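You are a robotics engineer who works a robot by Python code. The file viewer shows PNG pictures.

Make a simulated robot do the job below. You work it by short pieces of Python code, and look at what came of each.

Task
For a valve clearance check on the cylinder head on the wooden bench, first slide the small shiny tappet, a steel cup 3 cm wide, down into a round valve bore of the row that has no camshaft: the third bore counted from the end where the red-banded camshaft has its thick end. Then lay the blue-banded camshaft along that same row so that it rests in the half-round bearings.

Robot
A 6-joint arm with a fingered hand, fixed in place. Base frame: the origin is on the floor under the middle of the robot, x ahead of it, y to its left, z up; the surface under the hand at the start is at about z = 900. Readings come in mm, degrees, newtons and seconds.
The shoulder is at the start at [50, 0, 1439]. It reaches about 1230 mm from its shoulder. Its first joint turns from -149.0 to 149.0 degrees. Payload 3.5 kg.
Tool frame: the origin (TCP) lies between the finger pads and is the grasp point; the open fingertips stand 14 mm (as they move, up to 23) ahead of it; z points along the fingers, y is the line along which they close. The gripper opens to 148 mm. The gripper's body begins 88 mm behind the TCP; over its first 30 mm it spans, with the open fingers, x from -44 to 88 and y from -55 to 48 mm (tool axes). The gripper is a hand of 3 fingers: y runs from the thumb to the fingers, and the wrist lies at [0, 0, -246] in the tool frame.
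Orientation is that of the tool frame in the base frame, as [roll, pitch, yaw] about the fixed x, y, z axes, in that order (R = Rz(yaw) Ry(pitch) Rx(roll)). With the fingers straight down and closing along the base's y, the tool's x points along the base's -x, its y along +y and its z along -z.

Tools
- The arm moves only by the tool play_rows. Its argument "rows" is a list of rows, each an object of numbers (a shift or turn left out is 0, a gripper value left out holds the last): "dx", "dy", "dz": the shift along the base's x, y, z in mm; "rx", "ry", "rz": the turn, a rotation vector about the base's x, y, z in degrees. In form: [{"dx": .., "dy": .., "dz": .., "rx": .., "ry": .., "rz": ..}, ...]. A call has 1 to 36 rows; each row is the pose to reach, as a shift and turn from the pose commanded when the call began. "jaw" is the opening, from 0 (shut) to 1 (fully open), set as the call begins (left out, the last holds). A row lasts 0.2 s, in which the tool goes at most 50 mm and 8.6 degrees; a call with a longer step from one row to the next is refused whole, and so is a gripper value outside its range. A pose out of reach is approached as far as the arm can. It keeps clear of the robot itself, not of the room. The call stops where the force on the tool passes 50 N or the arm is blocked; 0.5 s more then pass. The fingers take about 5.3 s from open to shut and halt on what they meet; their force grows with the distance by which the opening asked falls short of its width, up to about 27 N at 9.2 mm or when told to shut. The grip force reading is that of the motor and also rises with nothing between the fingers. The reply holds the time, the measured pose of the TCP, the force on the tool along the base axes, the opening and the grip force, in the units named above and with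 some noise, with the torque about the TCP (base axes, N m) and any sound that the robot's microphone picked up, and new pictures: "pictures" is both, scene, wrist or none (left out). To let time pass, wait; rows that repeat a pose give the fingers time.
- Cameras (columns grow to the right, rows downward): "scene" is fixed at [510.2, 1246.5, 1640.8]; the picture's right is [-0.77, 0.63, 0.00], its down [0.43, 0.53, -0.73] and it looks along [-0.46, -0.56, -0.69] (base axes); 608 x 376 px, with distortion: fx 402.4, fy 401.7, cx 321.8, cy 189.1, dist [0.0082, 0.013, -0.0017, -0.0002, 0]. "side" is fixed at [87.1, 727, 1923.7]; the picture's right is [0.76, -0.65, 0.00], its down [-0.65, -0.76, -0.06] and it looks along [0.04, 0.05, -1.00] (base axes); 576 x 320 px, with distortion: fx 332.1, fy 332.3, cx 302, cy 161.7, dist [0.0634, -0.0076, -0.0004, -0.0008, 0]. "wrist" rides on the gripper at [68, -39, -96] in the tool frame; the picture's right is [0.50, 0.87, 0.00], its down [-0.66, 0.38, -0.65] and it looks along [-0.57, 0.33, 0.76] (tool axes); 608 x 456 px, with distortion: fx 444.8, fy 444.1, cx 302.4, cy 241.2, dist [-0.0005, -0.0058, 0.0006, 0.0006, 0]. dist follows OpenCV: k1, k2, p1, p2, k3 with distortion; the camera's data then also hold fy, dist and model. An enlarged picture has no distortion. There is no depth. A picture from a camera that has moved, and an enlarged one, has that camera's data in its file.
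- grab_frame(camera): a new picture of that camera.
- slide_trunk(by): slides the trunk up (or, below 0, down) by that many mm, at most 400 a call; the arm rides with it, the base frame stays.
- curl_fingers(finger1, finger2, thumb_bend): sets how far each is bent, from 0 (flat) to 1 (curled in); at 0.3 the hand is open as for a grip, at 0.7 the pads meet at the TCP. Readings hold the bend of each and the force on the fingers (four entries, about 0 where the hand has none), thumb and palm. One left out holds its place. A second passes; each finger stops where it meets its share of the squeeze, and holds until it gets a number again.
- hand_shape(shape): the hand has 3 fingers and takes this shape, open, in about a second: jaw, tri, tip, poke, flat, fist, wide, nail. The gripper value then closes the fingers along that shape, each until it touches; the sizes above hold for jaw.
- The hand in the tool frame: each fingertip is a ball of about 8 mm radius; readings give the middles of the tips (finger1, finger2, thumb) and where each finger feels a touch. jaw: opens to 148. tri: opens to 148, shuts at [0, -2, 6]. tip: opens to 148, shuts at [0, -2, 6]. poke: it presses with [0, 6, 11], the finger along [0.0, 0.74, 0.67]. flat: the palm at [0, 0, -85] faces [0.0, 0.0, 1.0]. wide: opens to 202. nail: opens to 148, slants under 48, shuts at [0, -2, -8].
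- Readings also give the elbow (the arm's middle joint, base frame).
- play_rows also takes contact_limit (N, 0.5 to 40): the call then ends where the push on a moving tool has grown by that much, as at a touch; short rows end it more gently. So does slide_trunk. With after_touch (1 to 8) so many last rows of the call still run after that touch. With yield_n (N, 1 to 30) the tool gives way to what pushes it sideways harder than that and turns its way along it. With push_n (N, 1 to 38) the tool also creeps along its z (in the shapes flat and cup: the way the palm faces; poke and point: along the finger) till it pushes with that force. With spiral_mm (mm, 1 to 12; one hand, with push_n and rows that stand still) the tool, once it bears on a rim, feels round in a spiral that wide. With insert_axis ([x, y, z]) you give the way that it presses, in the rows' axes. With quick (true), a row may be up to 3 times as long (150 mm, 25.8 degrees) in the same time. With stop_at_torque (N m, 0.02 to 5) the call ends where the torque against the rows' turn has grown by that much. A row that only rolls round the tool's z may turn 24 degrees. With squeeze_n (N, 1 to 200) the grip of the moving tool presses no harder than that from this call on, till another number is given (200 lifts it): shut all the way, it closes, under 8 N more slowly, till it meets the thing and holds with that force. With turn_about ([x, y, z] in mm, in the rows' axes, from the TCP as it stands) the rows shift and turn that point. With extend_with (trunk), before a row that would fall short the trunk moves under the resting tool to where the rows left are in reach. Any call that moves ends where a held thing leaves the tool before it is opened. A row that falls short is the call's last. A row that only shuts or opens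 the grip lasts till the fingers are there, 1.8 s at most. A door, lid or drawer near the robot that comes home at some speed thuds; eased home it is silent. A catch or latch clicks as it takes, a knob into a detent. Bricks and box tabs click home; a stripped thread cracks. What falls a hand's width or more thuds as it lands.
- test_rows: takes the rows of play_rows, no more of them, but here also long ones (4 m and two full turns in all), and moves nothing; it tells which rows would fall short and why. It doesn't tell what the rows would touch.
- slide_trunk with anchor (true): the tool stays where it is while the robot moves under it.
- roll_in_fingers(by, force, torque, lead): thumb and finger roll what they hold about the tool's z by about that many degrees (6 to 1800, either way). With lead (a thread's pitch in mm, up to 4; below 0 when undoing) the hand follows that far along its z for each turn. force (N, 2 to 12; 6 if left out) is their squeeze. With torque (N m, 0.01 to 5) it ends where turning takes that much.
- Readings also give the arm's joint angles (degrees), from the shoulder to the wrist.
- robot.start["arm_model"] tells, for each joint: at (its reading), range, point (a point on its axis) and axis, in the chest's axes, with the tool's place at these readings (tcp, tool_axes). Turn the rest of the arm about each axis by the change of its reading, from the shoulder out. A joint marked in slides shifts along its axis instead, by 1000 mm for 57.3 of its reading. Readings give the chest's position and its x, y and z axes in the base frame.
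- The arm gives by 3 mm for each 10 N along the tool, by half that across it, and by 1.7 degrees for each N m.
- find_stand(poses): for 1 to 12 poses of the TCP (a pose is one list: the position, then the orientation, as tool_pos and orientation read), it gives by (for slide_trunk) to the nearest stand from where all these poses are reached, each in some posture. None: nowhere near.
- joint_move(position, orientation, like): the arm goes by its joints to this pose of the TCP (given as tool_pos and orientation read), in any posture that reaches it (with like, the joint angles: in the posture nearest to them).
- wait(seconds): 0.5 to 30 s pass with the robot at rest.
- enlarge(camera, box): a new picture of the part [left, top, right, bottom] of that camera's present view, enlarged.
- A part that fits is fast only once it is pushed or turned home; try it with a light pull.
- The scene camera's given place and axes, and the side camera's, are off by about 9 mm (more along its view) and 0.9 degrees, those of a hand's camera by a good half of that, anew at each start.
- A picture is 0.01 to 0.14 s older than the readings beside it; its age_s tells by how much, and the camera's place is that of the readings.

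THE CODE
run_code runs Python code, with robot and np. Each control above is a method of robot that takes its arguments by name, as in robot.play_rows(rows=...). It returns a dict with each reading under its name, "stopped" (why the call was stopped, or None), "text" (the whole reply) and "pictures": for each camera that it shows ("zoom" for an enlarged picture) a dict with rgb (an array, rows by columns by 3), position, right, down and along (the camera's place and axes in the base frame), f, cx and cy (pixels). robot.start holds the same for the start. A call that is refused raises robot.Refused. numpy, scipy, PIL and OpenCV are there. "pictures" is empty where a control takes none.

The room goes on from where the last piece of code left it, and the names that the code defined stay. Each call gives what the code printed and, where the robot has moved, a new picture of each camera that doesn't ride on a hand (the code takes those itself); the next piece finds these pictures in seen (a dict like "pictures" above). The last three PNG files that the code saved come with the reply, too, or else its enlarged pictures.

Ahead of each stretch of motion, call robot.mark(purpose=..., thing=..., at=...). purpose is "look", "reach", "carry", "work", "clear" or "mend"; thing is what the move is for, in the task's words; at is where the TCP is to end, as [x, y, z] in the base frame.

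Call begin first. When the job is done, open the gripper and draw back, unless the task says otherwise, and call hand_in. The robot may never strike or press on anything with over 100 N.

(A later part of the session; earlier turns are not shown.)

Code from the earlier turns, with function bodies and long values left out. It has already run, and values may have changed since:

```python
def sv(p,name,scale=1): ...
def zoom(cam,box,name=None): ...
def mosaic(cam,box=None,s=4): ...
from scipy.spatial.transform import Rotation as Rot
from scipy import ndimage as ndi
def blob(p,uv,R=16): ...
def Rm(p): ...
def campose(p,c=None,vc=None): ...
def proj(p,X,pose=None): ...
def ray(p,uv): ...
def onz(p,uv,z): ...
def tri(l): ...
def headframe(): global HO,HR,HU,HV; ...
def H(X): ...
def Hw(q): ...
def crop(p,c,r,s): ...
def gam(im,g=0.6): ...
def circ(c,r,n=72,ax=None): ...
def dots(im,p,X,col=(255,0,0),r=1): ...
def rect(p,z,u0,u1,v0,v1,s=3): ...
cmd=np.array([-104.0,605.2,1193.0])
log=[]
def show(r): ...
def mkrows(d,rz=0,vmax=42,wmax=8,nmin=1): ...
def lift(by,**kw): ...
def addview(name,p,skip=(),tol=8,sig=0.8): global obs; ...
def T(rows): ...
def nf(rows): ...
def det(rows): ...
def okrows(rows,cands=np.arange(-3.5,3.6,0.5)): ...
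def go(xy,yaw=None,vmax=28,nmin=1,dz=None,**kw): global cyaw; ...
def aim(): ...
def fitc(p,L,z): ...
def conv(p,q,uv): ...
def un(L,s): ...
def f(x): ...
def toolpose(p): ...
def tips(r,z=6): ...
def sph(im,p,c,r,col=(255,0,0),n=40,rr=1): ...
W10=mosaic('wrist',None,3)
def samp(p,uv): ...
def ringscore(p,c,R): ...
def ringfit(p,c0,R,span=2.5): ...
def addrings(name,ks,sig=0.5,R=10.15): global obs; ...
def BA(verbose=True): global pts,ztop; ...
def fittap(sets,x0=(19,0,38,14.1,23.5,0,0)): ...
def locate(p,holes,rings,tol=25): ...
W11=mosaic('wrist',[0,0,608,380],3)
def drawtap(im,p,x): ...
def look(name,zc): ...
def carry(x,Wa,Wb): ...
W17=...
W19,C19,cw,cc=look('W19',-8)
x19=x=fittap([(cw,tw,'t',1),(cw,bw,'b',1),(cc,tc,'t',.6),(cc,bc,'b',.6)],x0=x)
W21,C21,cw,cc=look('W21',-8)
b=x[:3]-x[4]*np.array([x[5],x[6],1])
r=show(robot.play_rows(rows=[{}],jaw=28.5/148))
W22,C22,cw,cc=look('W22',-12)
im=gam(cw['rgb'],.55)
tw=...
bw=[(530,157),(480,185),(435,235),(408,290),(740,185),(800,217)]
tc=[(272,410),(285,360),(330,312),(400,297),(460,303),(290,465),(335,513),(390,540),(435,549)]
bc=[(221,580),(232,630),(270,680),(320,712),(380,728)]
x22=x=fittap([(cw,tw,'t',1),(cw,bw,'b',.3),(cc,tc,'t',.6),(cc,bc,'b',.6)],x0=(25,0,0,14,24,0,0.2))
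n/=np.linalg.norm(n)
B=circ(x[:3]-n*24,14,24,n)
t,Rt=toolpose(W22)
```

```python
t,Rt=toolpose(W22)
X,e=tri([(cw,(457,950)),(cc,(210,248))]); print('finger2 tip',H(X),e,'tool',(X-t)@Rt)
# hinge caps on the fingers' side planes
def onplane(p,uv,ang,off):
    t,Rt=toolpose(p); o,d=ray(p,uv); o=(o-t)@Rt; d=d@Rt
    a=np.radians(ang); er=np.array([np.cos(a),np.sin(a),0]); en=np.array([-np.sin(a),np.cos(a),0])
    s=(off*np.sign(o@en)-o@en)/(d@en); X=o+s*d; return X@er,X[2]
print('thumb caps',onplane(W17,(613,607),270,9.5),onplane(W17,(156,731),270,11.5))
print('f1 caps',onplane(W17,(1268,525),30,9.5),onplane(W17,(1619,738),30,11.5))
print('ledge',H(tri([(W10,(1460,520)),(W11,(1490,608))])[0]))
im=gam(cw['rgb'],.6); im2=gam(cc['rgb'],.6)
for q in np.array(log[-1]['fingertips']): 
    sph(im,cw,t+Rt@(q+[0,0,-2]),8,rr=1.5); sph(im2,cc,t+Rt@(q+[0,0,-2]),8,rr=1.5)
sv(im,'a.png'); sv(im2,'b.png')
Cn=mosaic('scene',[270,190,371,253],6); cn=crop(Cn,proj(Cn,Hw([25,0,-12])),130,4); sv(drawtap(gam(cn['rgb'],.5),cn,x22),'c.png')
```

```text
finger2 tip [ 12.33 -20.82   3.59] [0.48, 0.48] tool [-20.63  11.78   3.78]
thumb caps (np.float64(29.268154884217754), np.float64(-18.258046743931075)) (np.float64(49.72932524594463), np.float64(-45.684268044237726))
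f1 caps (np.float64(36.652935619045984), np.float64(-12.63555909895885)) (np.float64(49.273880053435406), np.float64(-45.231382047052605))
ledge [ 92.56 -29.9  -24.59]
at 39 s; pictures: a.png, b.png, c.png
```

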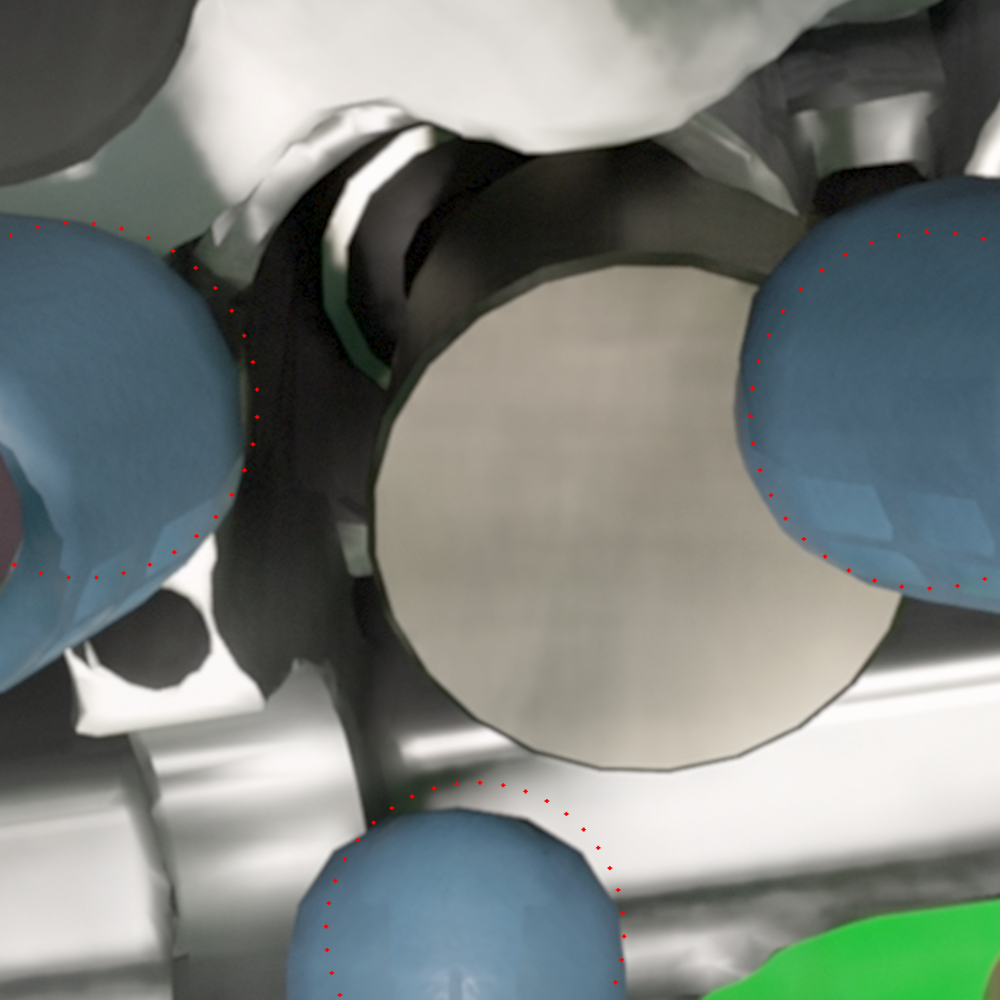

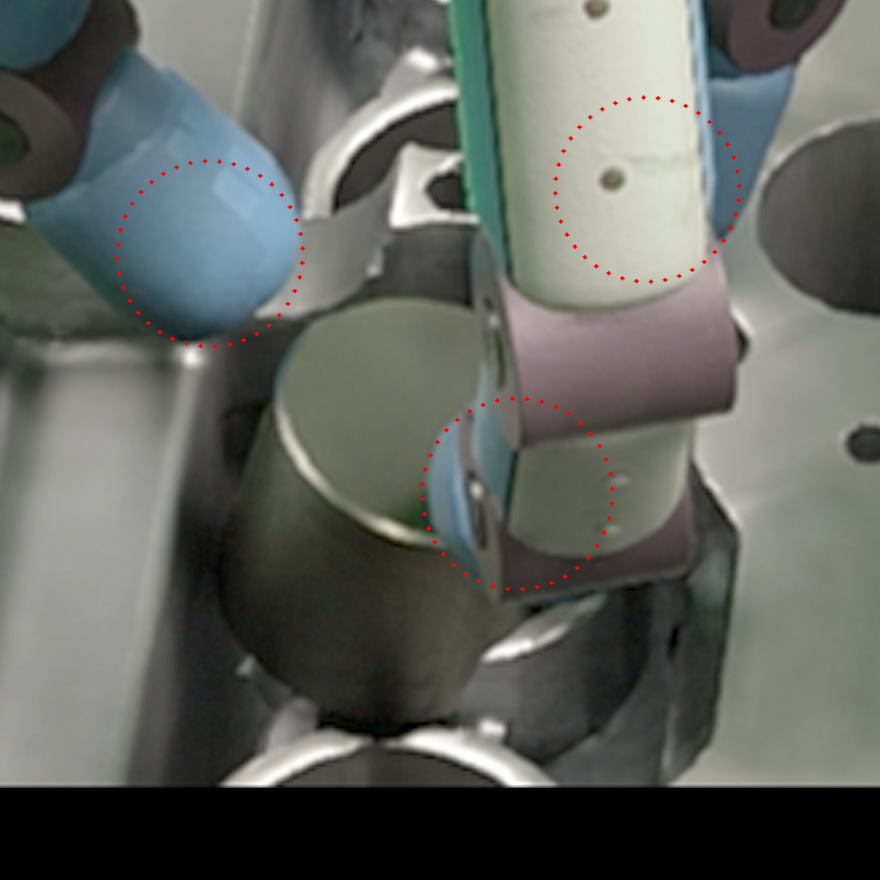

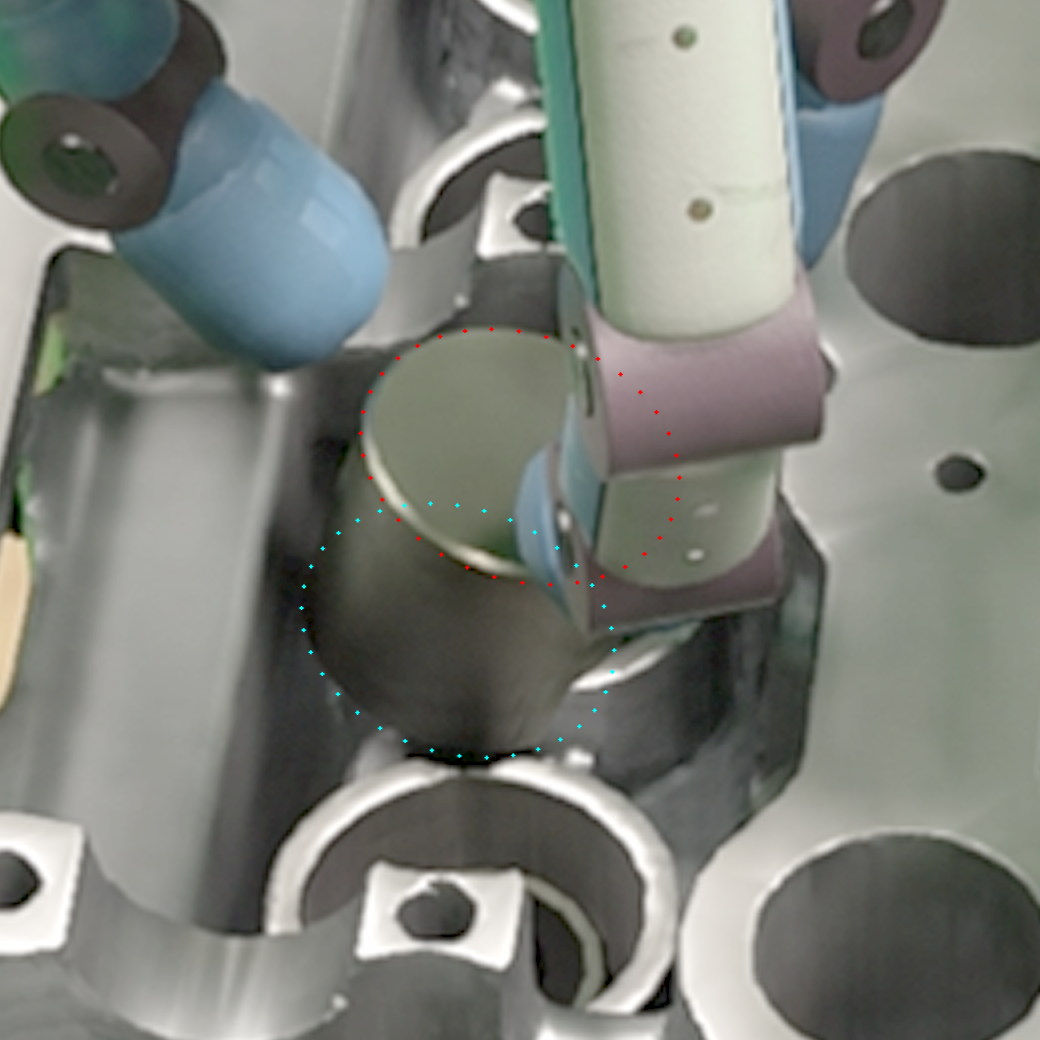

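```python
def hmap(u,v,ridge=22.5):
    z=np.full(u.shape,-21.0)
    z[v<-21]=-18
    for uc in (-160,-80,0,80):
        br=(abs(u-uc)<6.2)&(v<-6)
        z[br]=-np.sqrt(np.clip(144-(v[br]+18)**2,0,None))
        z[(abs(u-uc)<5.3)&(abs(v)<6.2)]=0; z[(abs(u-uc)<5.3)&(abs(v-76)<6.2)]=0
        z[np.hypot(u-uc,v-38)<18]=0
        rb=(abs(u-uc)<2.5)&(v>6)&(v<70); z[rb]=np.maximum(z[rb],-12)
    z[abs(v-38)<38-ridge]=0; z[v<-43]=0
    for uc in (27.2,-52.8): z[np.hypot(u-uc,v-38)<15]=0
    cm=abs(v-94)<14; z[cm]=np.sqrt(196-(v[cm]-94)**2)+4
    return z
from scipy.spatial import cKDTree
def mktree(ridge):
    uu,vv=np.meshgrid(np.arange(-90,110,0.7),np.arange(-60,110,0.7)); zz=hmap(uu,vv,ridge)
    P=[np.stack([uu,vv,zz],-1).reshape(-1,3)]
    ed=zz-ndi.minimum_filter(zz,3)>1
    for dz in range(1,20): P.append(np.stack([uu[ed],vv[ed],zz[ed]-dz],-1))
    return cKDTree(np.vstack(P))
trees={23:mktree(23),27:mktree(27.5)}
def finger(ang,r):
    a=np.radians(ang); er=np.array([np.cos(a),np.sin(a),0]); ez=np.array([0,0,1.])
    k=np.clip((82-r)/60,0,1); h=er*(r+16*k)+ez*(6-np.sqrt(24**2-(16*k)**2)); m=er*(50+25*(1-k))+ez*-44
    s=np.linspace(0,1,9)[:,None]; tp_=er*r+ez*6
    return np.vstack([tp_+(h-tp_)*s,h+(m-h)*s])
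def handpose(top,n,th,d1,d2,beta,rc=21):
    e=np.array([np.cos(np.radians(th)),np.sin(np.radians(th)),0]); e[2]=-(e[:2]@n[:2])/n[2]; e/=np.linalg.norm(e)
    b1=top+rc*e-d1*n; b2=top-rc*e-d2*n
    ex=(b1-b2)/np.linalg.norm(b1-b2); ez=np.array([0,0,-1.]); ez-=ex*(ez@ex); ez/=np.linalg.norm(ez); ey=np.cross(ez,ex)
    R=np.array([ex,ey,ez]).T@Rot.from_euler('x',beta,degrees=True).as_matrix()
    r=np.linalg.norm(b1-b2)/2/np.cos(np.pi/6)
    return (b1+b2)/2-R@np.array([0,r/2,6]),R,r
def clear(t,R,r,rt,tree): return np.array([tree.query(finger(a,q)@R.T+t)[0].min()-8 for a,q in ((30,r),(150,r),(270,rt))])
n22=np.array([x22[5],x22[6],1]); n22/=np.linalg.norm(n22); top22=x22[:3]
for th in (35,40,45,50):
    for beta in (-8,0,8):
        t_,R_,r_=handpose(top22,n22,th,2.5,2.5,beta)
        print(th,beta,'up',-R_[:,2],'shut',clear(t_,R_,r_,78,trees[27]),clear(t_,R_,r_,78,trees[23])[0].round(1),'open',clear(t_,R_,r_+4,78,trees[27]),clear(t_,R_,r_+4,78,trees[23])[0].round(1))
print('bore')
for zt in (2,0,-2):
  for th in (40,44,48,52):
    t_,R_,r_=handpose(np.array([19,0,zt]),np.array([0,0,1.]),th,2.5,2.5,3)
    print(zt,th,clear(t_,R_,r_,78,trees[27]),clear(t_,R_,r_,78,trees[23])[0].round(1),'open',clear(t_,R_,r_+2,78,trees[27]))
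```

```text
35 -8 up [0.06 0.21 0.98] shut [ 4.71 -1.33 -4.79] 0.7 open [ 4.43  1.77 -4.79] 0.4
35 0 up [0.14 0.1  0.99] shut [ 4.75 -1.33 -2.74] 2.0 open [ 4.16  1.77 -2.74] 1.7
35 8 up [ 0.22 -0.02  0.98] shut [ 4.75 -1.33 -1.33] 3.2 open [ 3.89  1.7  -1.33] 2.9
40 -8 up [0.05 0.23 0.97] shut [ 2.11  0.45 -3.97] -1.7 open [ 1.6   3.55 -3.97] -2.3
40 0 up [0.14 0.12 0.98] shut [3.41 0.45 1.79] -0.5 open [2.87 3.56 1.79] -1.1
40 8 up [0.23 0.01 0.97] shut [4.42 0.45 3.04] 0.6 open [3.25 3.27 3.04] 0.1
45 -8 up [0.04 0.24 0.97] shut [-0.31  2.21 -3.93] -4.0 open [-1.06  3.94 -3.93] -4.8
45 0 up [0.14 0.14 0.98] shut [0.84 2.21 6.43] -3.0 open [0.02 3.5  6.43] -3.8
45 8 up [0.24 0.04 0.97] shut [1.96 2.21 7.82] -2.1 open [1.23 2.94 7.82] -2.9
50 -8 up [0.03 0.25 0.97] shut [-2.53  3.94 -4.01] -6.1 open [-3.39  3.8  -4.01] -6.9
50 0 up [0.14 0.16 0.98] shut [-1.57  3.94 -1.18] -5.1 open [-2.62  3.55 -1.18] -6.3
50 8 up [0.24 0.07 0.97] shut [-0.73  3.94  3.95] -4.6 open [-1.67  3.23  3.95] -5.6
bore
2 40 [ 2.83 -0.58  3.06] 1.7 open [3.14 1.29 3.06]
2 44 [1.56 0.5  6.15] 0.5 open [1.62 2.41 6.15]
2 48 [0.41 1.52 0.9 ] -0.6 open [0.17 1.71 0.9 ]
2 52 [-0.87  2.24 -2.98] -1.7 open [-1.16  0.97 -2.98]
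0 40 [ 2.83 -1.15  3.06] 1.5 open [3.14 0.34 3.06]
0 44 [ 1.56 -0.23  5.69] 0.2 open [1.62 1.05 5.69]
0 48 [0.26 0.54 0.15] -1.0 open [0.17 0.54 0.15]
0 52 [-1.07  0.93 -4.49] -2.2 open [-1.17 -0.32 -4.49]
-2 40 [ 2.83 -2.36  3.06] 1.3 open [ 3.14 -1.25  3.06]
-2 44 [ 1.56 -1.64  5.51] -0.1 open [ 1.62 -0.78  5.51]
-2 48 [ 0.26 -1.09 -0.15] -1.5 open [ 0.17 -0.83 -0.15]
-2 52 [-1.07 -0.73 -5.27] -2.7 open [-1.17 -1.58 -5.27]
at 39 s; pictures: none, as the robot has not moved
```

```python
TO=np.array([-0.3,-0.6,-2.2])
def truepose(p):
    t,R=toolpose(p); return H(t+R@TO),HR.T@R
Rc=Rot.from_euler('xyz',[179.6,-0.7,94.4],degrees=True)
def move6(dxy,dR,vmax=14,wmax=5,scan=True,**kw):
    global Rc
    rv=dR.as_rotvec(degrees=True)
    n=max(1,int(np.ceil(1.5*max(np.linalg.norm(dxy)/vmax,np.linalg.norm(rv)/wmax))))
    tt=np.arange(1,n+1)/n; s=3*tt**2-2*tt**3; rows=[]
    z0=Rc.apply([0,0,246])[2]
    for k in s:
        z=(Rot.from_rotvec(rv*k,degrees=True)*Rc).apply([0,0,246])[2]
        rows.append({a:float(b) for a,b in zip(('dx','dy','dz','rx','ry','rz'),(dxy[0]*k,dxy[1]*k,z-z0,*(rv*k)))})
    if scan: rows=okrows(rows)
    r=robot.play_rows(rows=rows,**kw); Rc=dR*Rc; cmd[:2]+=dxy[:2]
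    return show(r)
tg,Rg,rg=handpose(top22,n22,40,2.8,2.8,4)
print(tg,-Rg[:,2],rg,clear(tg,Rg,rg+4,78,trees[27]))
robot.mark(purpose='mend',thing='tappet',at=[float(v) for v in Hw(tg)])
tn,Rn=truepose(W22)
r=lift(10)
r=show(robot.curl_fingers(finger1=0.59,finger2=0.59,thumb_bend=0.322)); print(r['bend'])
```

```text
[19.08  9.4   1.76] [0.19 0.07 0.98] 24.24871130596428 [3.23 3.45 2.44]
{'stopped': None, 'time': 40.2, 'tool_pos': [164.7, 777.9, 1054.7], 'orientation': [179.6, -0.7, 94.4], 'force': [-0.6, -0.2, 0.4], 'ft_torque': [0.01, 0.02, -0.02], 'grip_width': 28.8, 'grasp_force': 0.2, 'finger forces': [0.0, 0.0, 0.0, 0.1, 0.0, 0.1], 'fingertips': [[19.1, 11.5, 5.4], [-18.1, 11.3, 5.3], [0.1, -22.9, 5.7]], 'joint angles': [-81.7, 0.0, 9.9, 9.8, -0.2, -89.3, 77.3], 'chest position': [-0.6, 0.2, 1300.5]}
{'stopped': None, 'time': 41.7, 'tool_pos': [164.7, 777.9, 1054.7], 'orientation': [179.6, -0.7, 94.4], 'force': [0.2, -0.2, -0.3], 'ft_torque': [0.02, 0.0, 0.0], 'grip_width': 33.0, 'grasp_force': 0.1, 'finger forces': [0.0, 0.1, 0.1, 0.0, 0.1, 0.0], 'fingertips': [[22.0, 12.2, 5.8], [-22.2, 13.4, 5.2], [-0.1, -30.5, 9.6]], 'joint angles': [-81.7, 0.0, 9.9, 9.8, -0.2, -89.3, 77.3], 'chest position': [-0.6, 0.2, 1300.6]}
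['mean force: [0.06, -0.03, 0.01]']
[0.61, 0.6, 0.62]
at 42 s; pictures: scene, side
```

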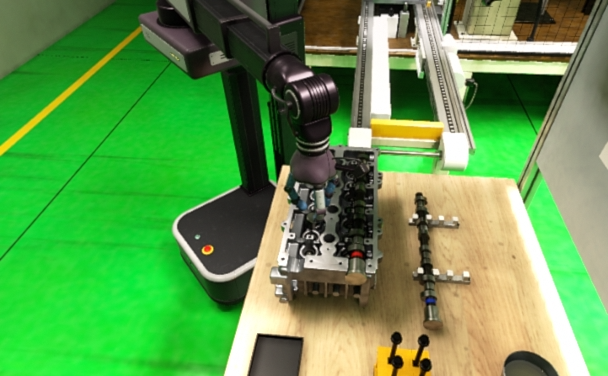

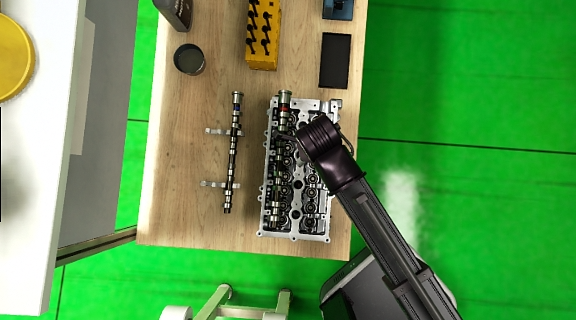

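```python
W23,C23,cw,cc=look('W23',-12)
sv(drawtap(gam(W23['rgb'],.6),W23,x22),'a.png')
Cn=mosaic('scene',[270,150,371,240],6); sv(gam(Cn['rgb'],.6),'b.png',1.6)
```

```text
{'m2': 0.2, 'm3': 0.6, 'E1i': 0.6, 'e1': 0.4, 'e2': 0.5, 'ring2': 0.2} [-0.17  0.08  0.14 -0.   -0.01 -0.01]
tool [17.02  2.64 17.11]
at 42 s; pictures: a.png, b.png
```

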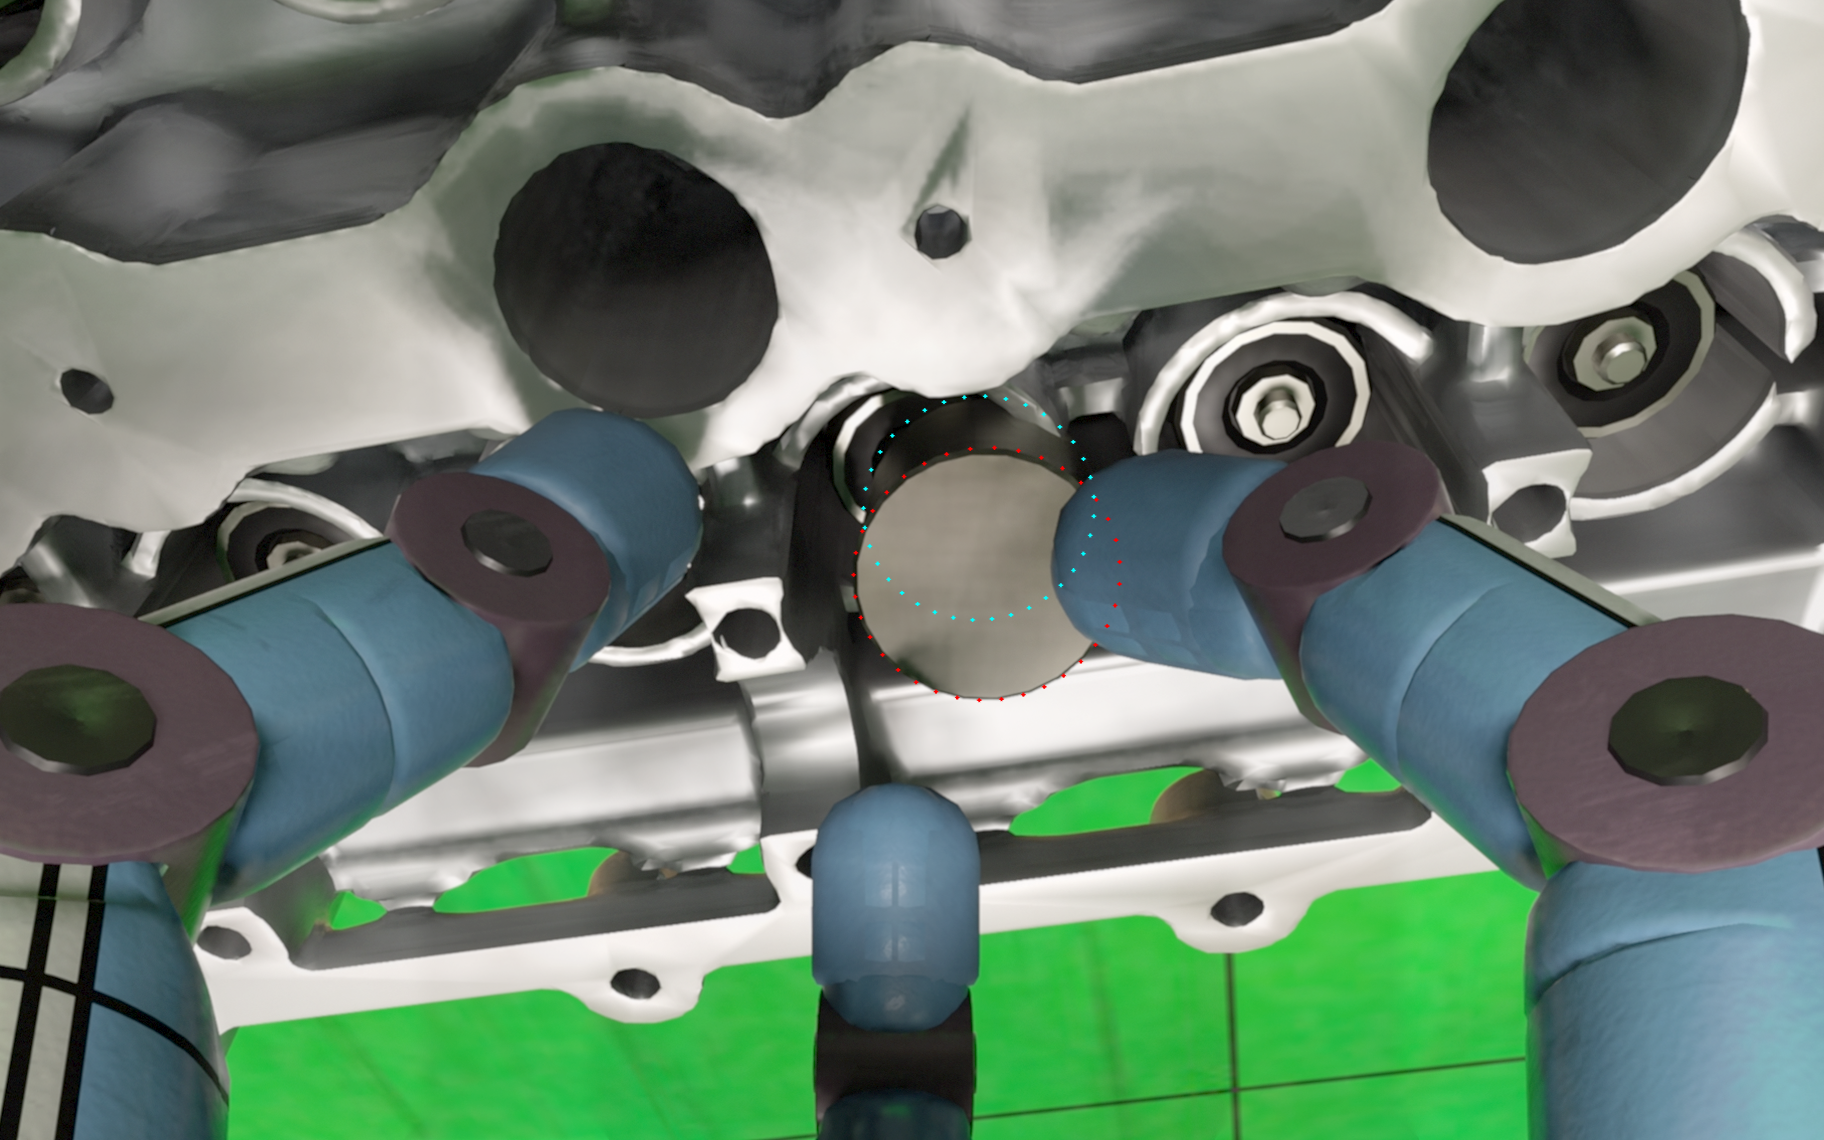

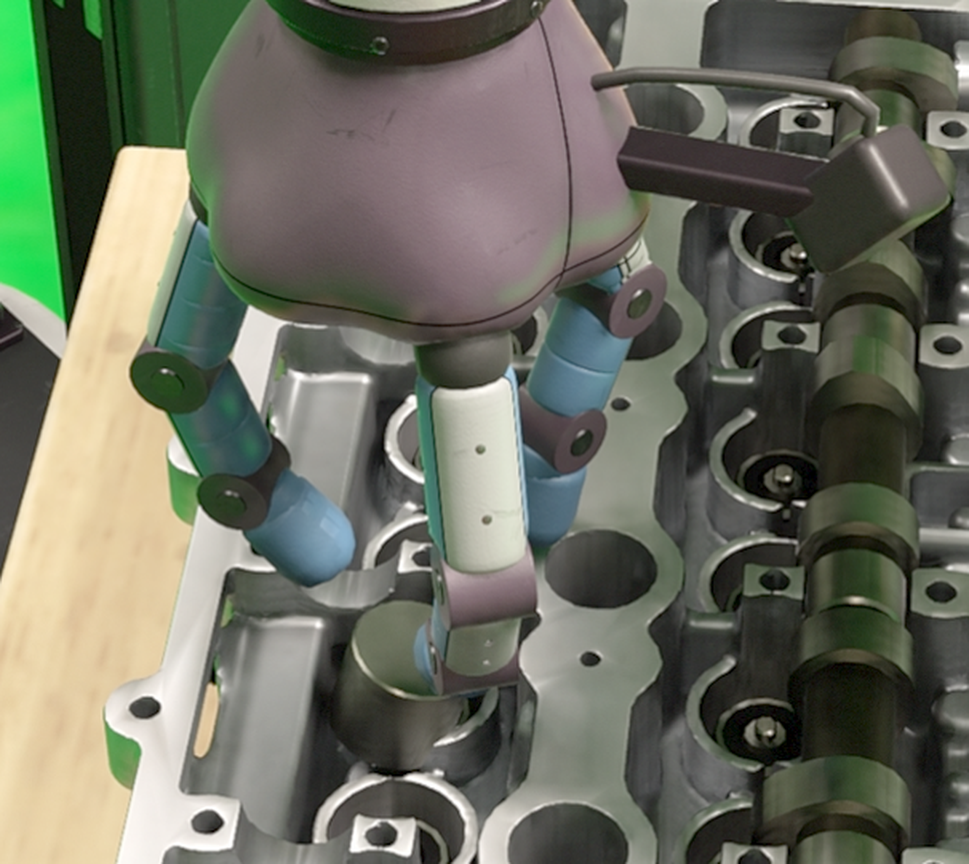

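```python
tn,Rn=truepose(W23)
r=lift(5); print(r['bend'])
dR=Rot.from_matrix(HR@Rg@Rn.T@HR.T); d=HR@(tg-tn); print(dR.as_rotvec(degrees=True),d)
r=move6(d[:2],dR); print(r['bend'])
W24=mosaic('wrist',[0,0,608,380],3); W24['rd']=r
im=drawtap(gam(W24['rgb'],.6),W24,x22); dots(im,W24,np.array([pts[n] for n in pts]),r=3); sv(im,'a.png')
```

```text
{'stopped': None, 'time': 42.7, 'tool_pos': [163.7, 779.6, 1061.3], 'orientation': [179.6, -0.7, 94.4], 'force': [0.0, -0.8, 0.2], 'ft_torque': [0.02, -0.01, 0.01], 'grip_width': 41.3, 'grasp_force': 0.1, 'finger forces': [0.0, 0.0, 0.1, 0.0, 0.0, 0.1], 'fingertips': [[23.9, 13.4, 6.4], [-23.8, 13.8, 5.9], [1.0, -36.9, 12.3]], 'joint angles': [-81.7, 0.0, 9.9, 9.8, -0.2, -89.3, 77.3], 'chest position': [0.4, -0.9, 1305.9]}
[0.59, 0.59, 0.61]
[-11.34   4.43  -9.72] [ -2.74   6.61 -17.55]
ok [-2.5 -2.  -1.5 -1.  -0.5  0.   0.5  1.   1.5  2. ] dz -0.25 rows 5
{'stopped': None, 'time': 44.4, 'tool_pos': [161.4, 784.5, 1065.1], 'orientation': [-176.0, 10.7, 84.8], 'force': [0.3, 0.1, -0.3], 'ft_torque': [0.0, 0.03, -0.03], 'grip_width': 50.5, 'grasp_force': 0.1, 'finger forces': [0.0, 0.1, 0.0, 0.0, 0.0, 0.0], 'fingertips': [[23.9, 13.4, 6.4], [-23.8, 13.8, 5.9], [0.0, -47.2, 11.6]], 'joint angles': [-80.9, 0.0, 11.5, 11.4, 3.3, -100.9, 86.8], 'chest position': [0.4, -0.9, 1305.9]}
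["joints allow a turn about the tool's z of: [80.0, -250.0]"]
[0.59, 0.59, 0.57]
at 44 s; pictures: scene, side, a.png
```

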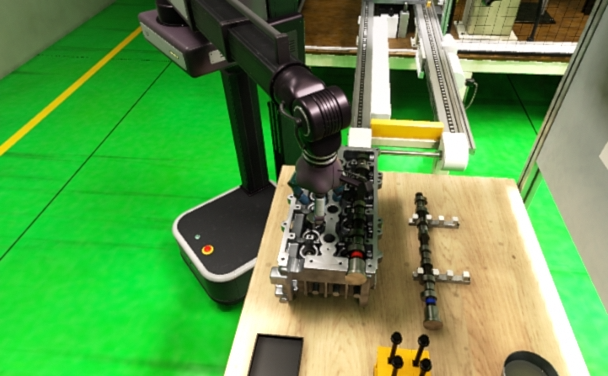

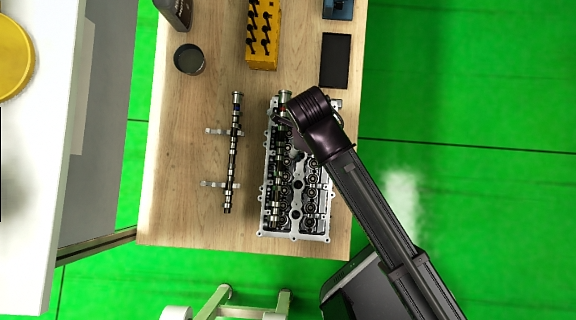

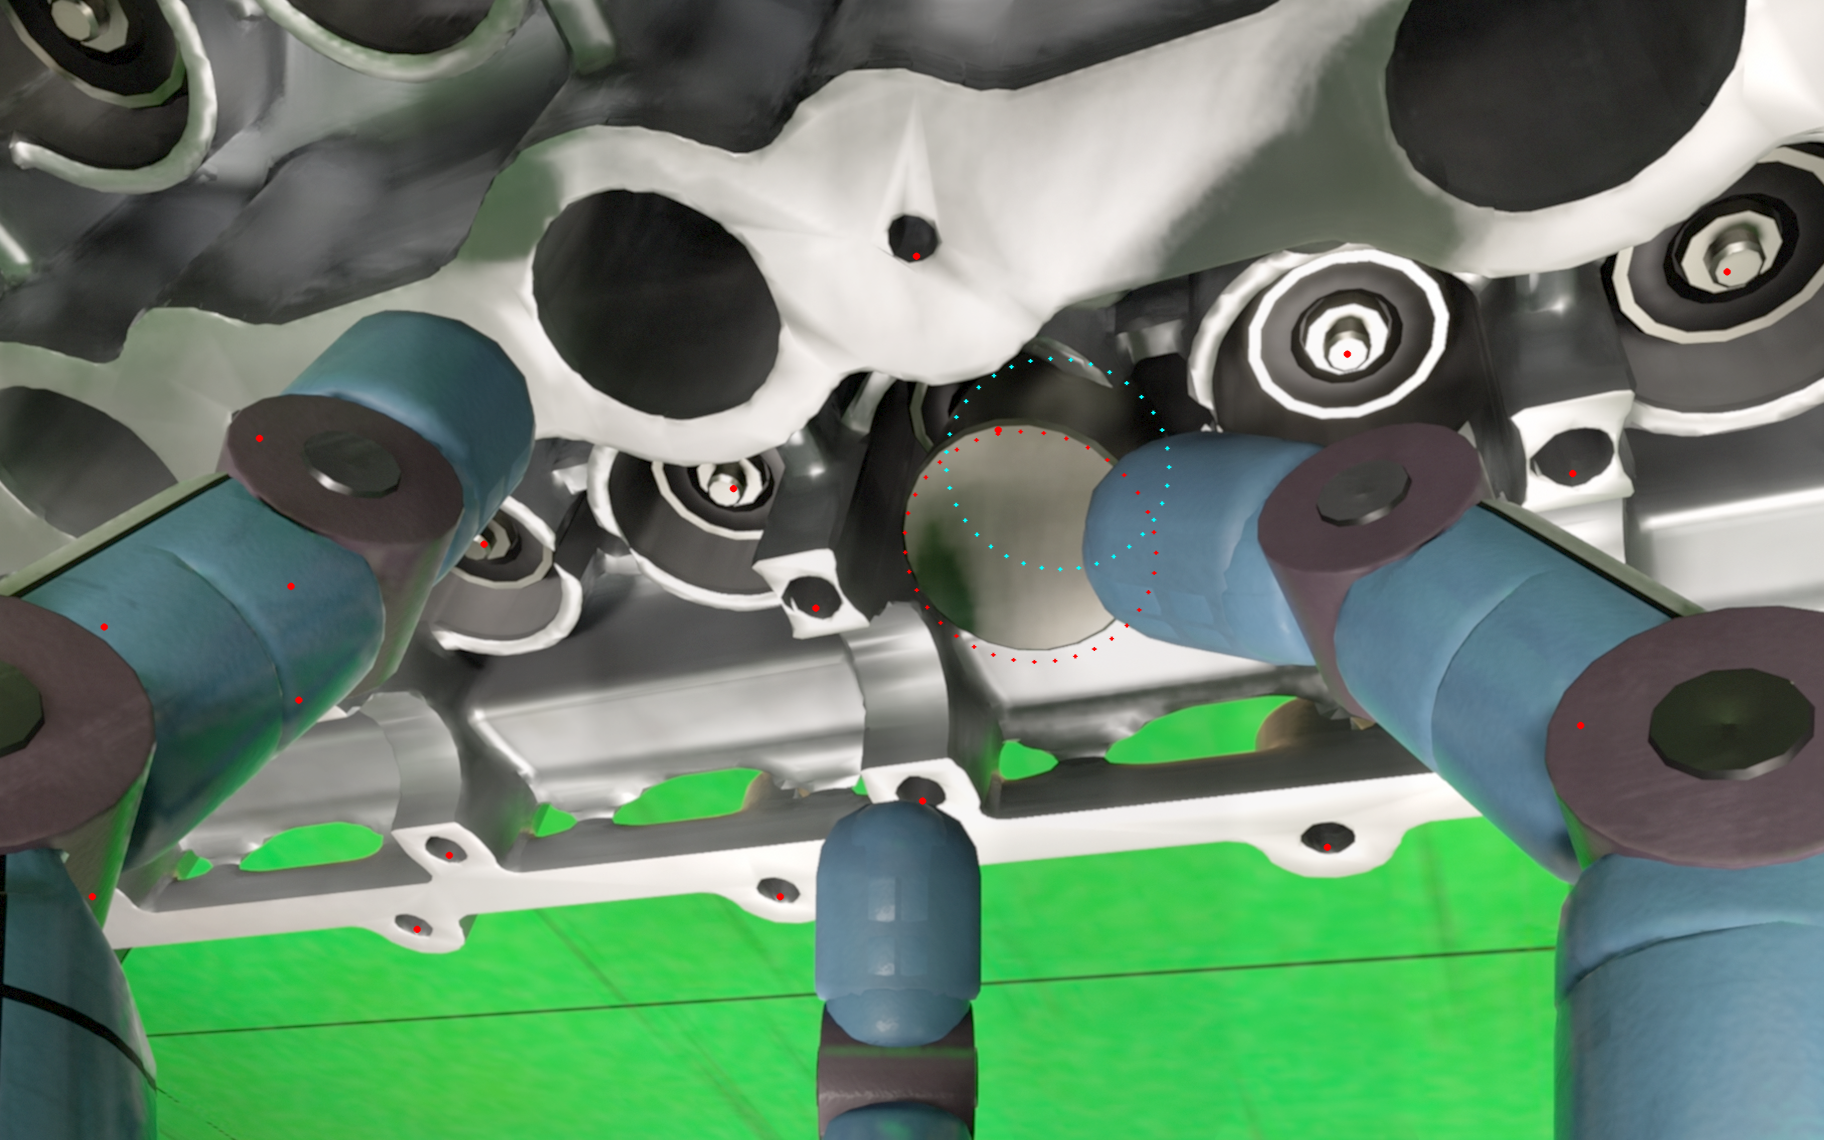

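```python
r=show(robot.wait(seconds=4.5)); print(r['bend'])
def look2(holes=('m2','E2i','E1i','e1','e2','e3','E3o'),rings=(2,4),cen=(25,0,-8)):
    W=mosaic('wrist',[0,0,608,380],3); W['rd']=log[-1]
    C=mosaic('scene',[270,180,371,243],6)
    locate(W,holes,rings)
    t,R=truepose(W); tp_=np.array(log[-1]['fingertips'])@R.T+t; print('tool',t,'up',-R[:,2],'tips',tp_.round(1).tolist())
    return W,C,crop(W,(980,640),300,2),crop(C,proj(C,Hw(cen)),120,4)
W25,C25,cw,cc=look2()
im=drawtap(gam(W25['rgb'],.6),W25,x22); dots(im,W25,np.array([pts[n] for n in pts]),r=3); sv(im,'a.png')
tn,Rn=truepose(W25); print(tg-tn,Rot.from_matrix(Rg@Rn.T).as_rotvec(degrees=True))
```

```text
{'stopped': None, 'time': 48.9, 'tool_pos': [161.3, 784.6, 1065.1], 'orientation': [-176.0, 10.7, 84.8], 'force': [0.3, -0.6, -0.3], 'ft_torque': [0.05, -0.02, 0.02], 'grip_width': 71.5, 'grasp_force': 0.0, 'finger forces': [0.0, 0.0, 0.0, 0.0, 0.0, 0.0], 'fingertips': [[23.9, 13.4, 6.4], [-23.8, 13.8, 5.9], [0.3, -69.4, 11.8]], 'joint angles': [-80.9, 0.0, 11.5, 11.4, 3.3, -100.9, 86.8], 'chest position': [0.4, -0.8, 1305.9]}
['mean force: [0.06, 0.01, 0.08]']
[0.59, 0.59, 0.31]
{'m2': 1.0, 'E2i': 0.4, 'E1i': 1.1, 'e1': 1.2, 'e2': 0.8, 'e3': 0.4, 'E3o': 0.5, 'ring2': 0.9, 'ring4': 0.1} [ 0.1   1.3   0.98 -0.03  0.01  0.18]
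tool [18.77  8.64 29.05] up [0.19 0.07 0.98] tips [[44.1, 12.8, 17.4], [8.4, -17.4, 26.8], [-26.8, 61.8, 22.0]]
[  0.31   0.76 -27.29] [0.08 0.11 0.25]
at 49 s; pictures: scene, side, a.png
```

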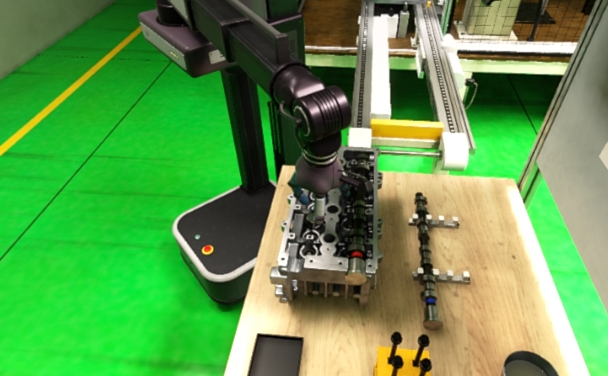

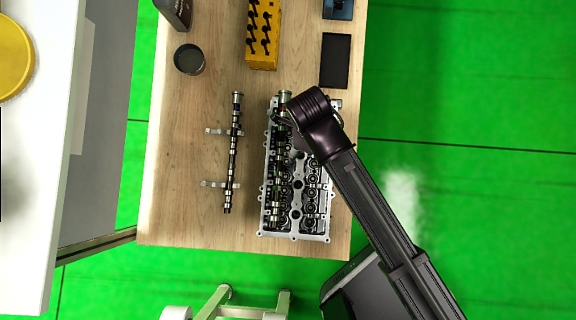

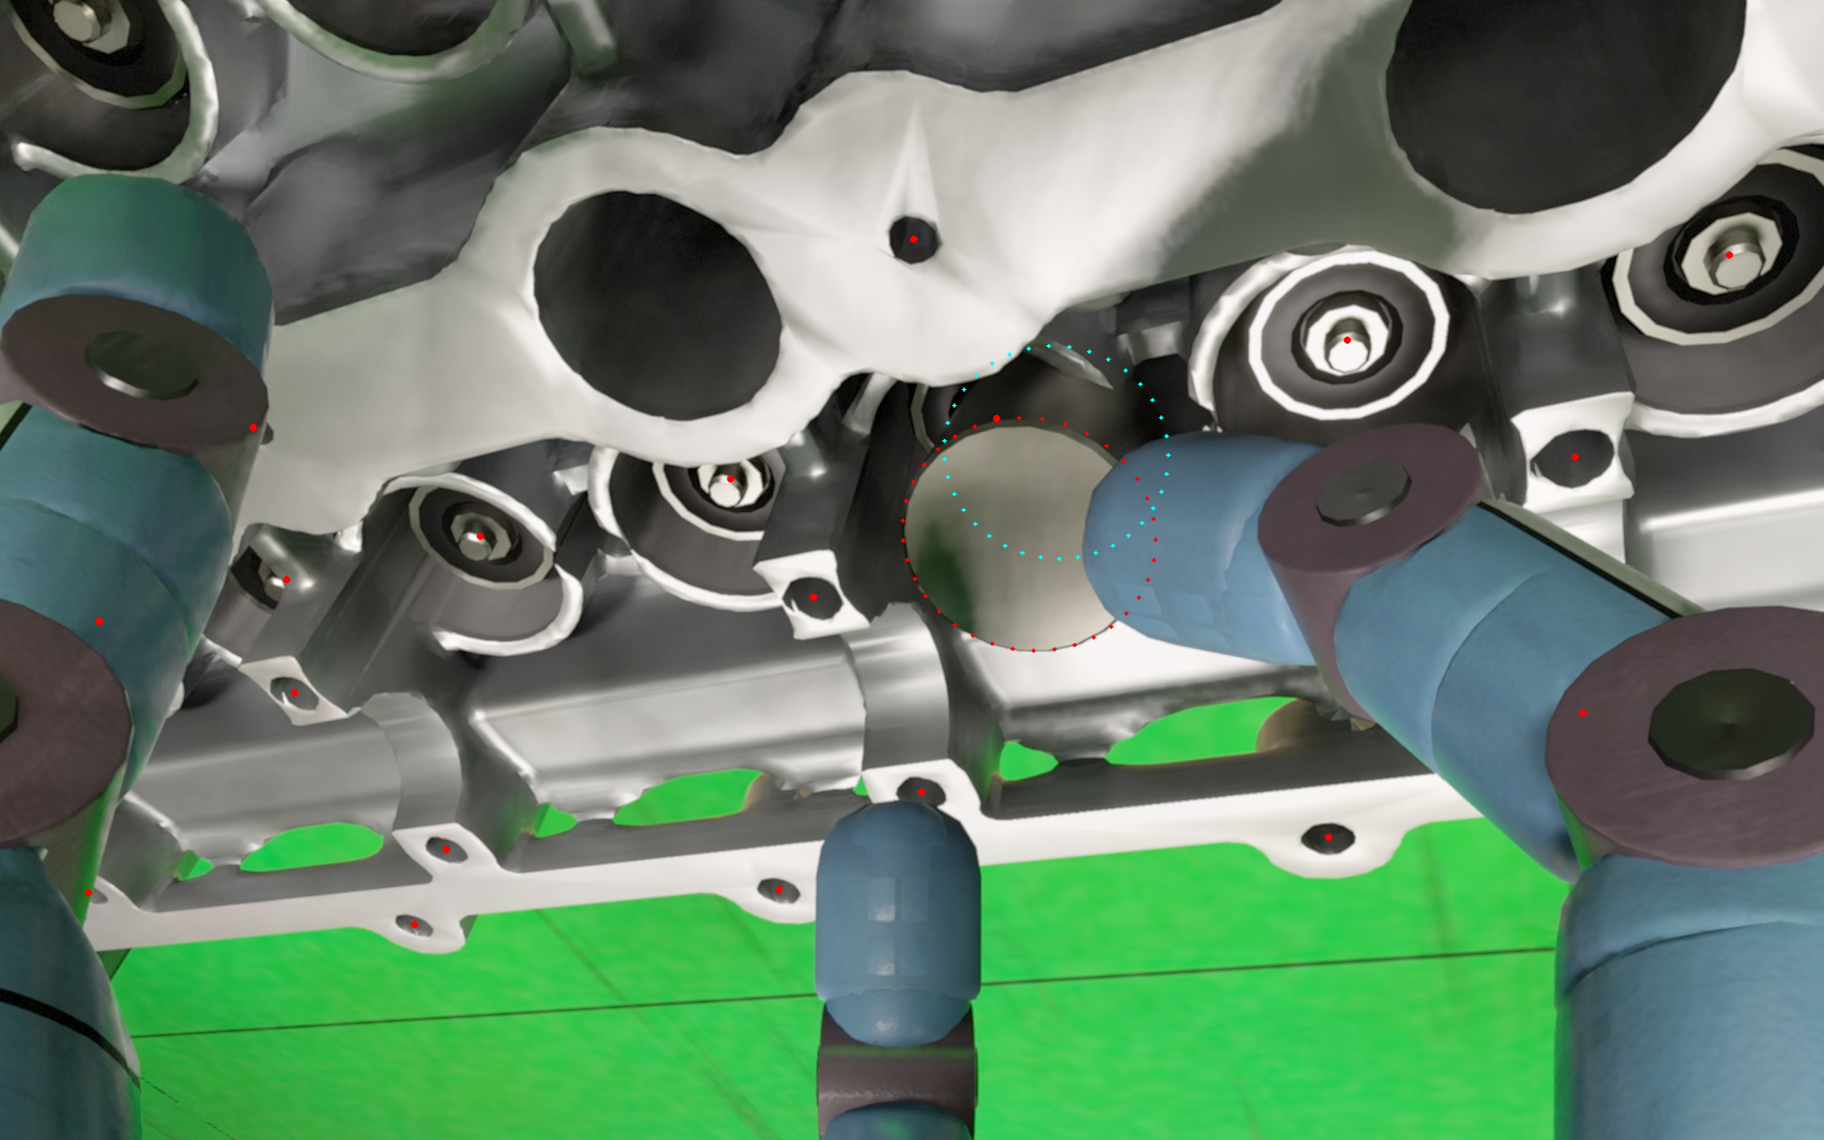

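```python
d=HR@(tg-tn)
r=show(robot.play_rows(rows=[dict(dx=float(d[0]),dy=float(d[1]))])); cmd[:2]+=d[:2]
r=lift(-27.8,contact_limit=3)
W26,C26,cw,cc=look2()
tn,Rn=truepose(W26); print(tg-tn,(tg-tn)@Rn)
im=drawtap(gam(cw['rgb'],.55),cw,x22); im2=drawtap(gam(cc['rgb'],.55),cc,x22)
for q in np.array(log[-1]['fingertips'])[:2]: 
    sph(im,cw,Hw(tn+Rn@q),8,(255,255,0),rr=1.5); sph(im2,cc,Hw(tn+Rn@q),8,(255,255,0),rr=1.5)
sv(im,'a.png'); sv(im2,'b.png')
```

```text
{'stopped': None, 'time': 49.4, 'tool_pos': [162.0, 785.6, 1064.2], 'orientation': [-176.0, 10.6, 84.8], 'force': [0.0, -1.0, -0.1], 'ft_torque': [0.0, -0.02, 0.0], 'grip_width': 71.5, 'grasp_force': 0.0, 'finger forces': [0.0, 0.0, 0.0, 0.1, 0.1, 0.1], 'fingertips': [[23.9, 13.4, 6.4], [-23.8, 13.8, 5.9], [0.3, -69.4, 11.8]], 'joint angles': [-80.9, 0.0, 11.5, 11.4, 3.3, -100.8, 86.8], 'chest position': [0.4, -0.8, 1305.9]}
["joints allow a turn about the tool's z of: [80.0, -250.0]"]
{'stopped': 'the force on the tool changed by as much as was asked; the commanded pose is now the measured one', 'time': 51.8, 'tool_pos': [161.8, 785.7, 1040.2], 'orientation': [-176.1, 10.6, 84.7], 'force': [1.0, -1.3, 0.6], 'ft_torque': [0.0, -0.02, -0.02], 'grip_width': 72.2, 'grasp_force': 0.4, 'finger forces': [0.8, 0.1, 0.0, 0.0, 0.0, 0.1], 'fingertips': [[24.0, 15.3, 5.9], [-23.8, 13.8, 5.9], [0.3, -69.4, 11.8]], 'joint angles': [-80.9, 0.0, 11.5, 11.4, 3.3, -100.8, 86.9], 'chest position': [0.9, -0.1, 1281.2]}
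['touch: [[43.5, 18.6, -3.5], -, -]']
{'m2': 0.7, 'E2i': 0.3, 'e1': 0.2, 'e2': 0.2, 'e3': 0.5, 'E3o': 0.7} [-1.26 -0.14  1.13  0.07  0.06 -0.02]
tool [19.34  9.77  3.37] up [0.18 0.06 0.98] tips [[46.0, 12.6, -7.9], [8.9, -16.2, 1.0], [-26.1, 63.1, -3.6]]
[-0.26 -0.37 -1.61] [-0.13  0.23  1.65]
at 52 s; pictures: scene, side, a.png, b.png
```

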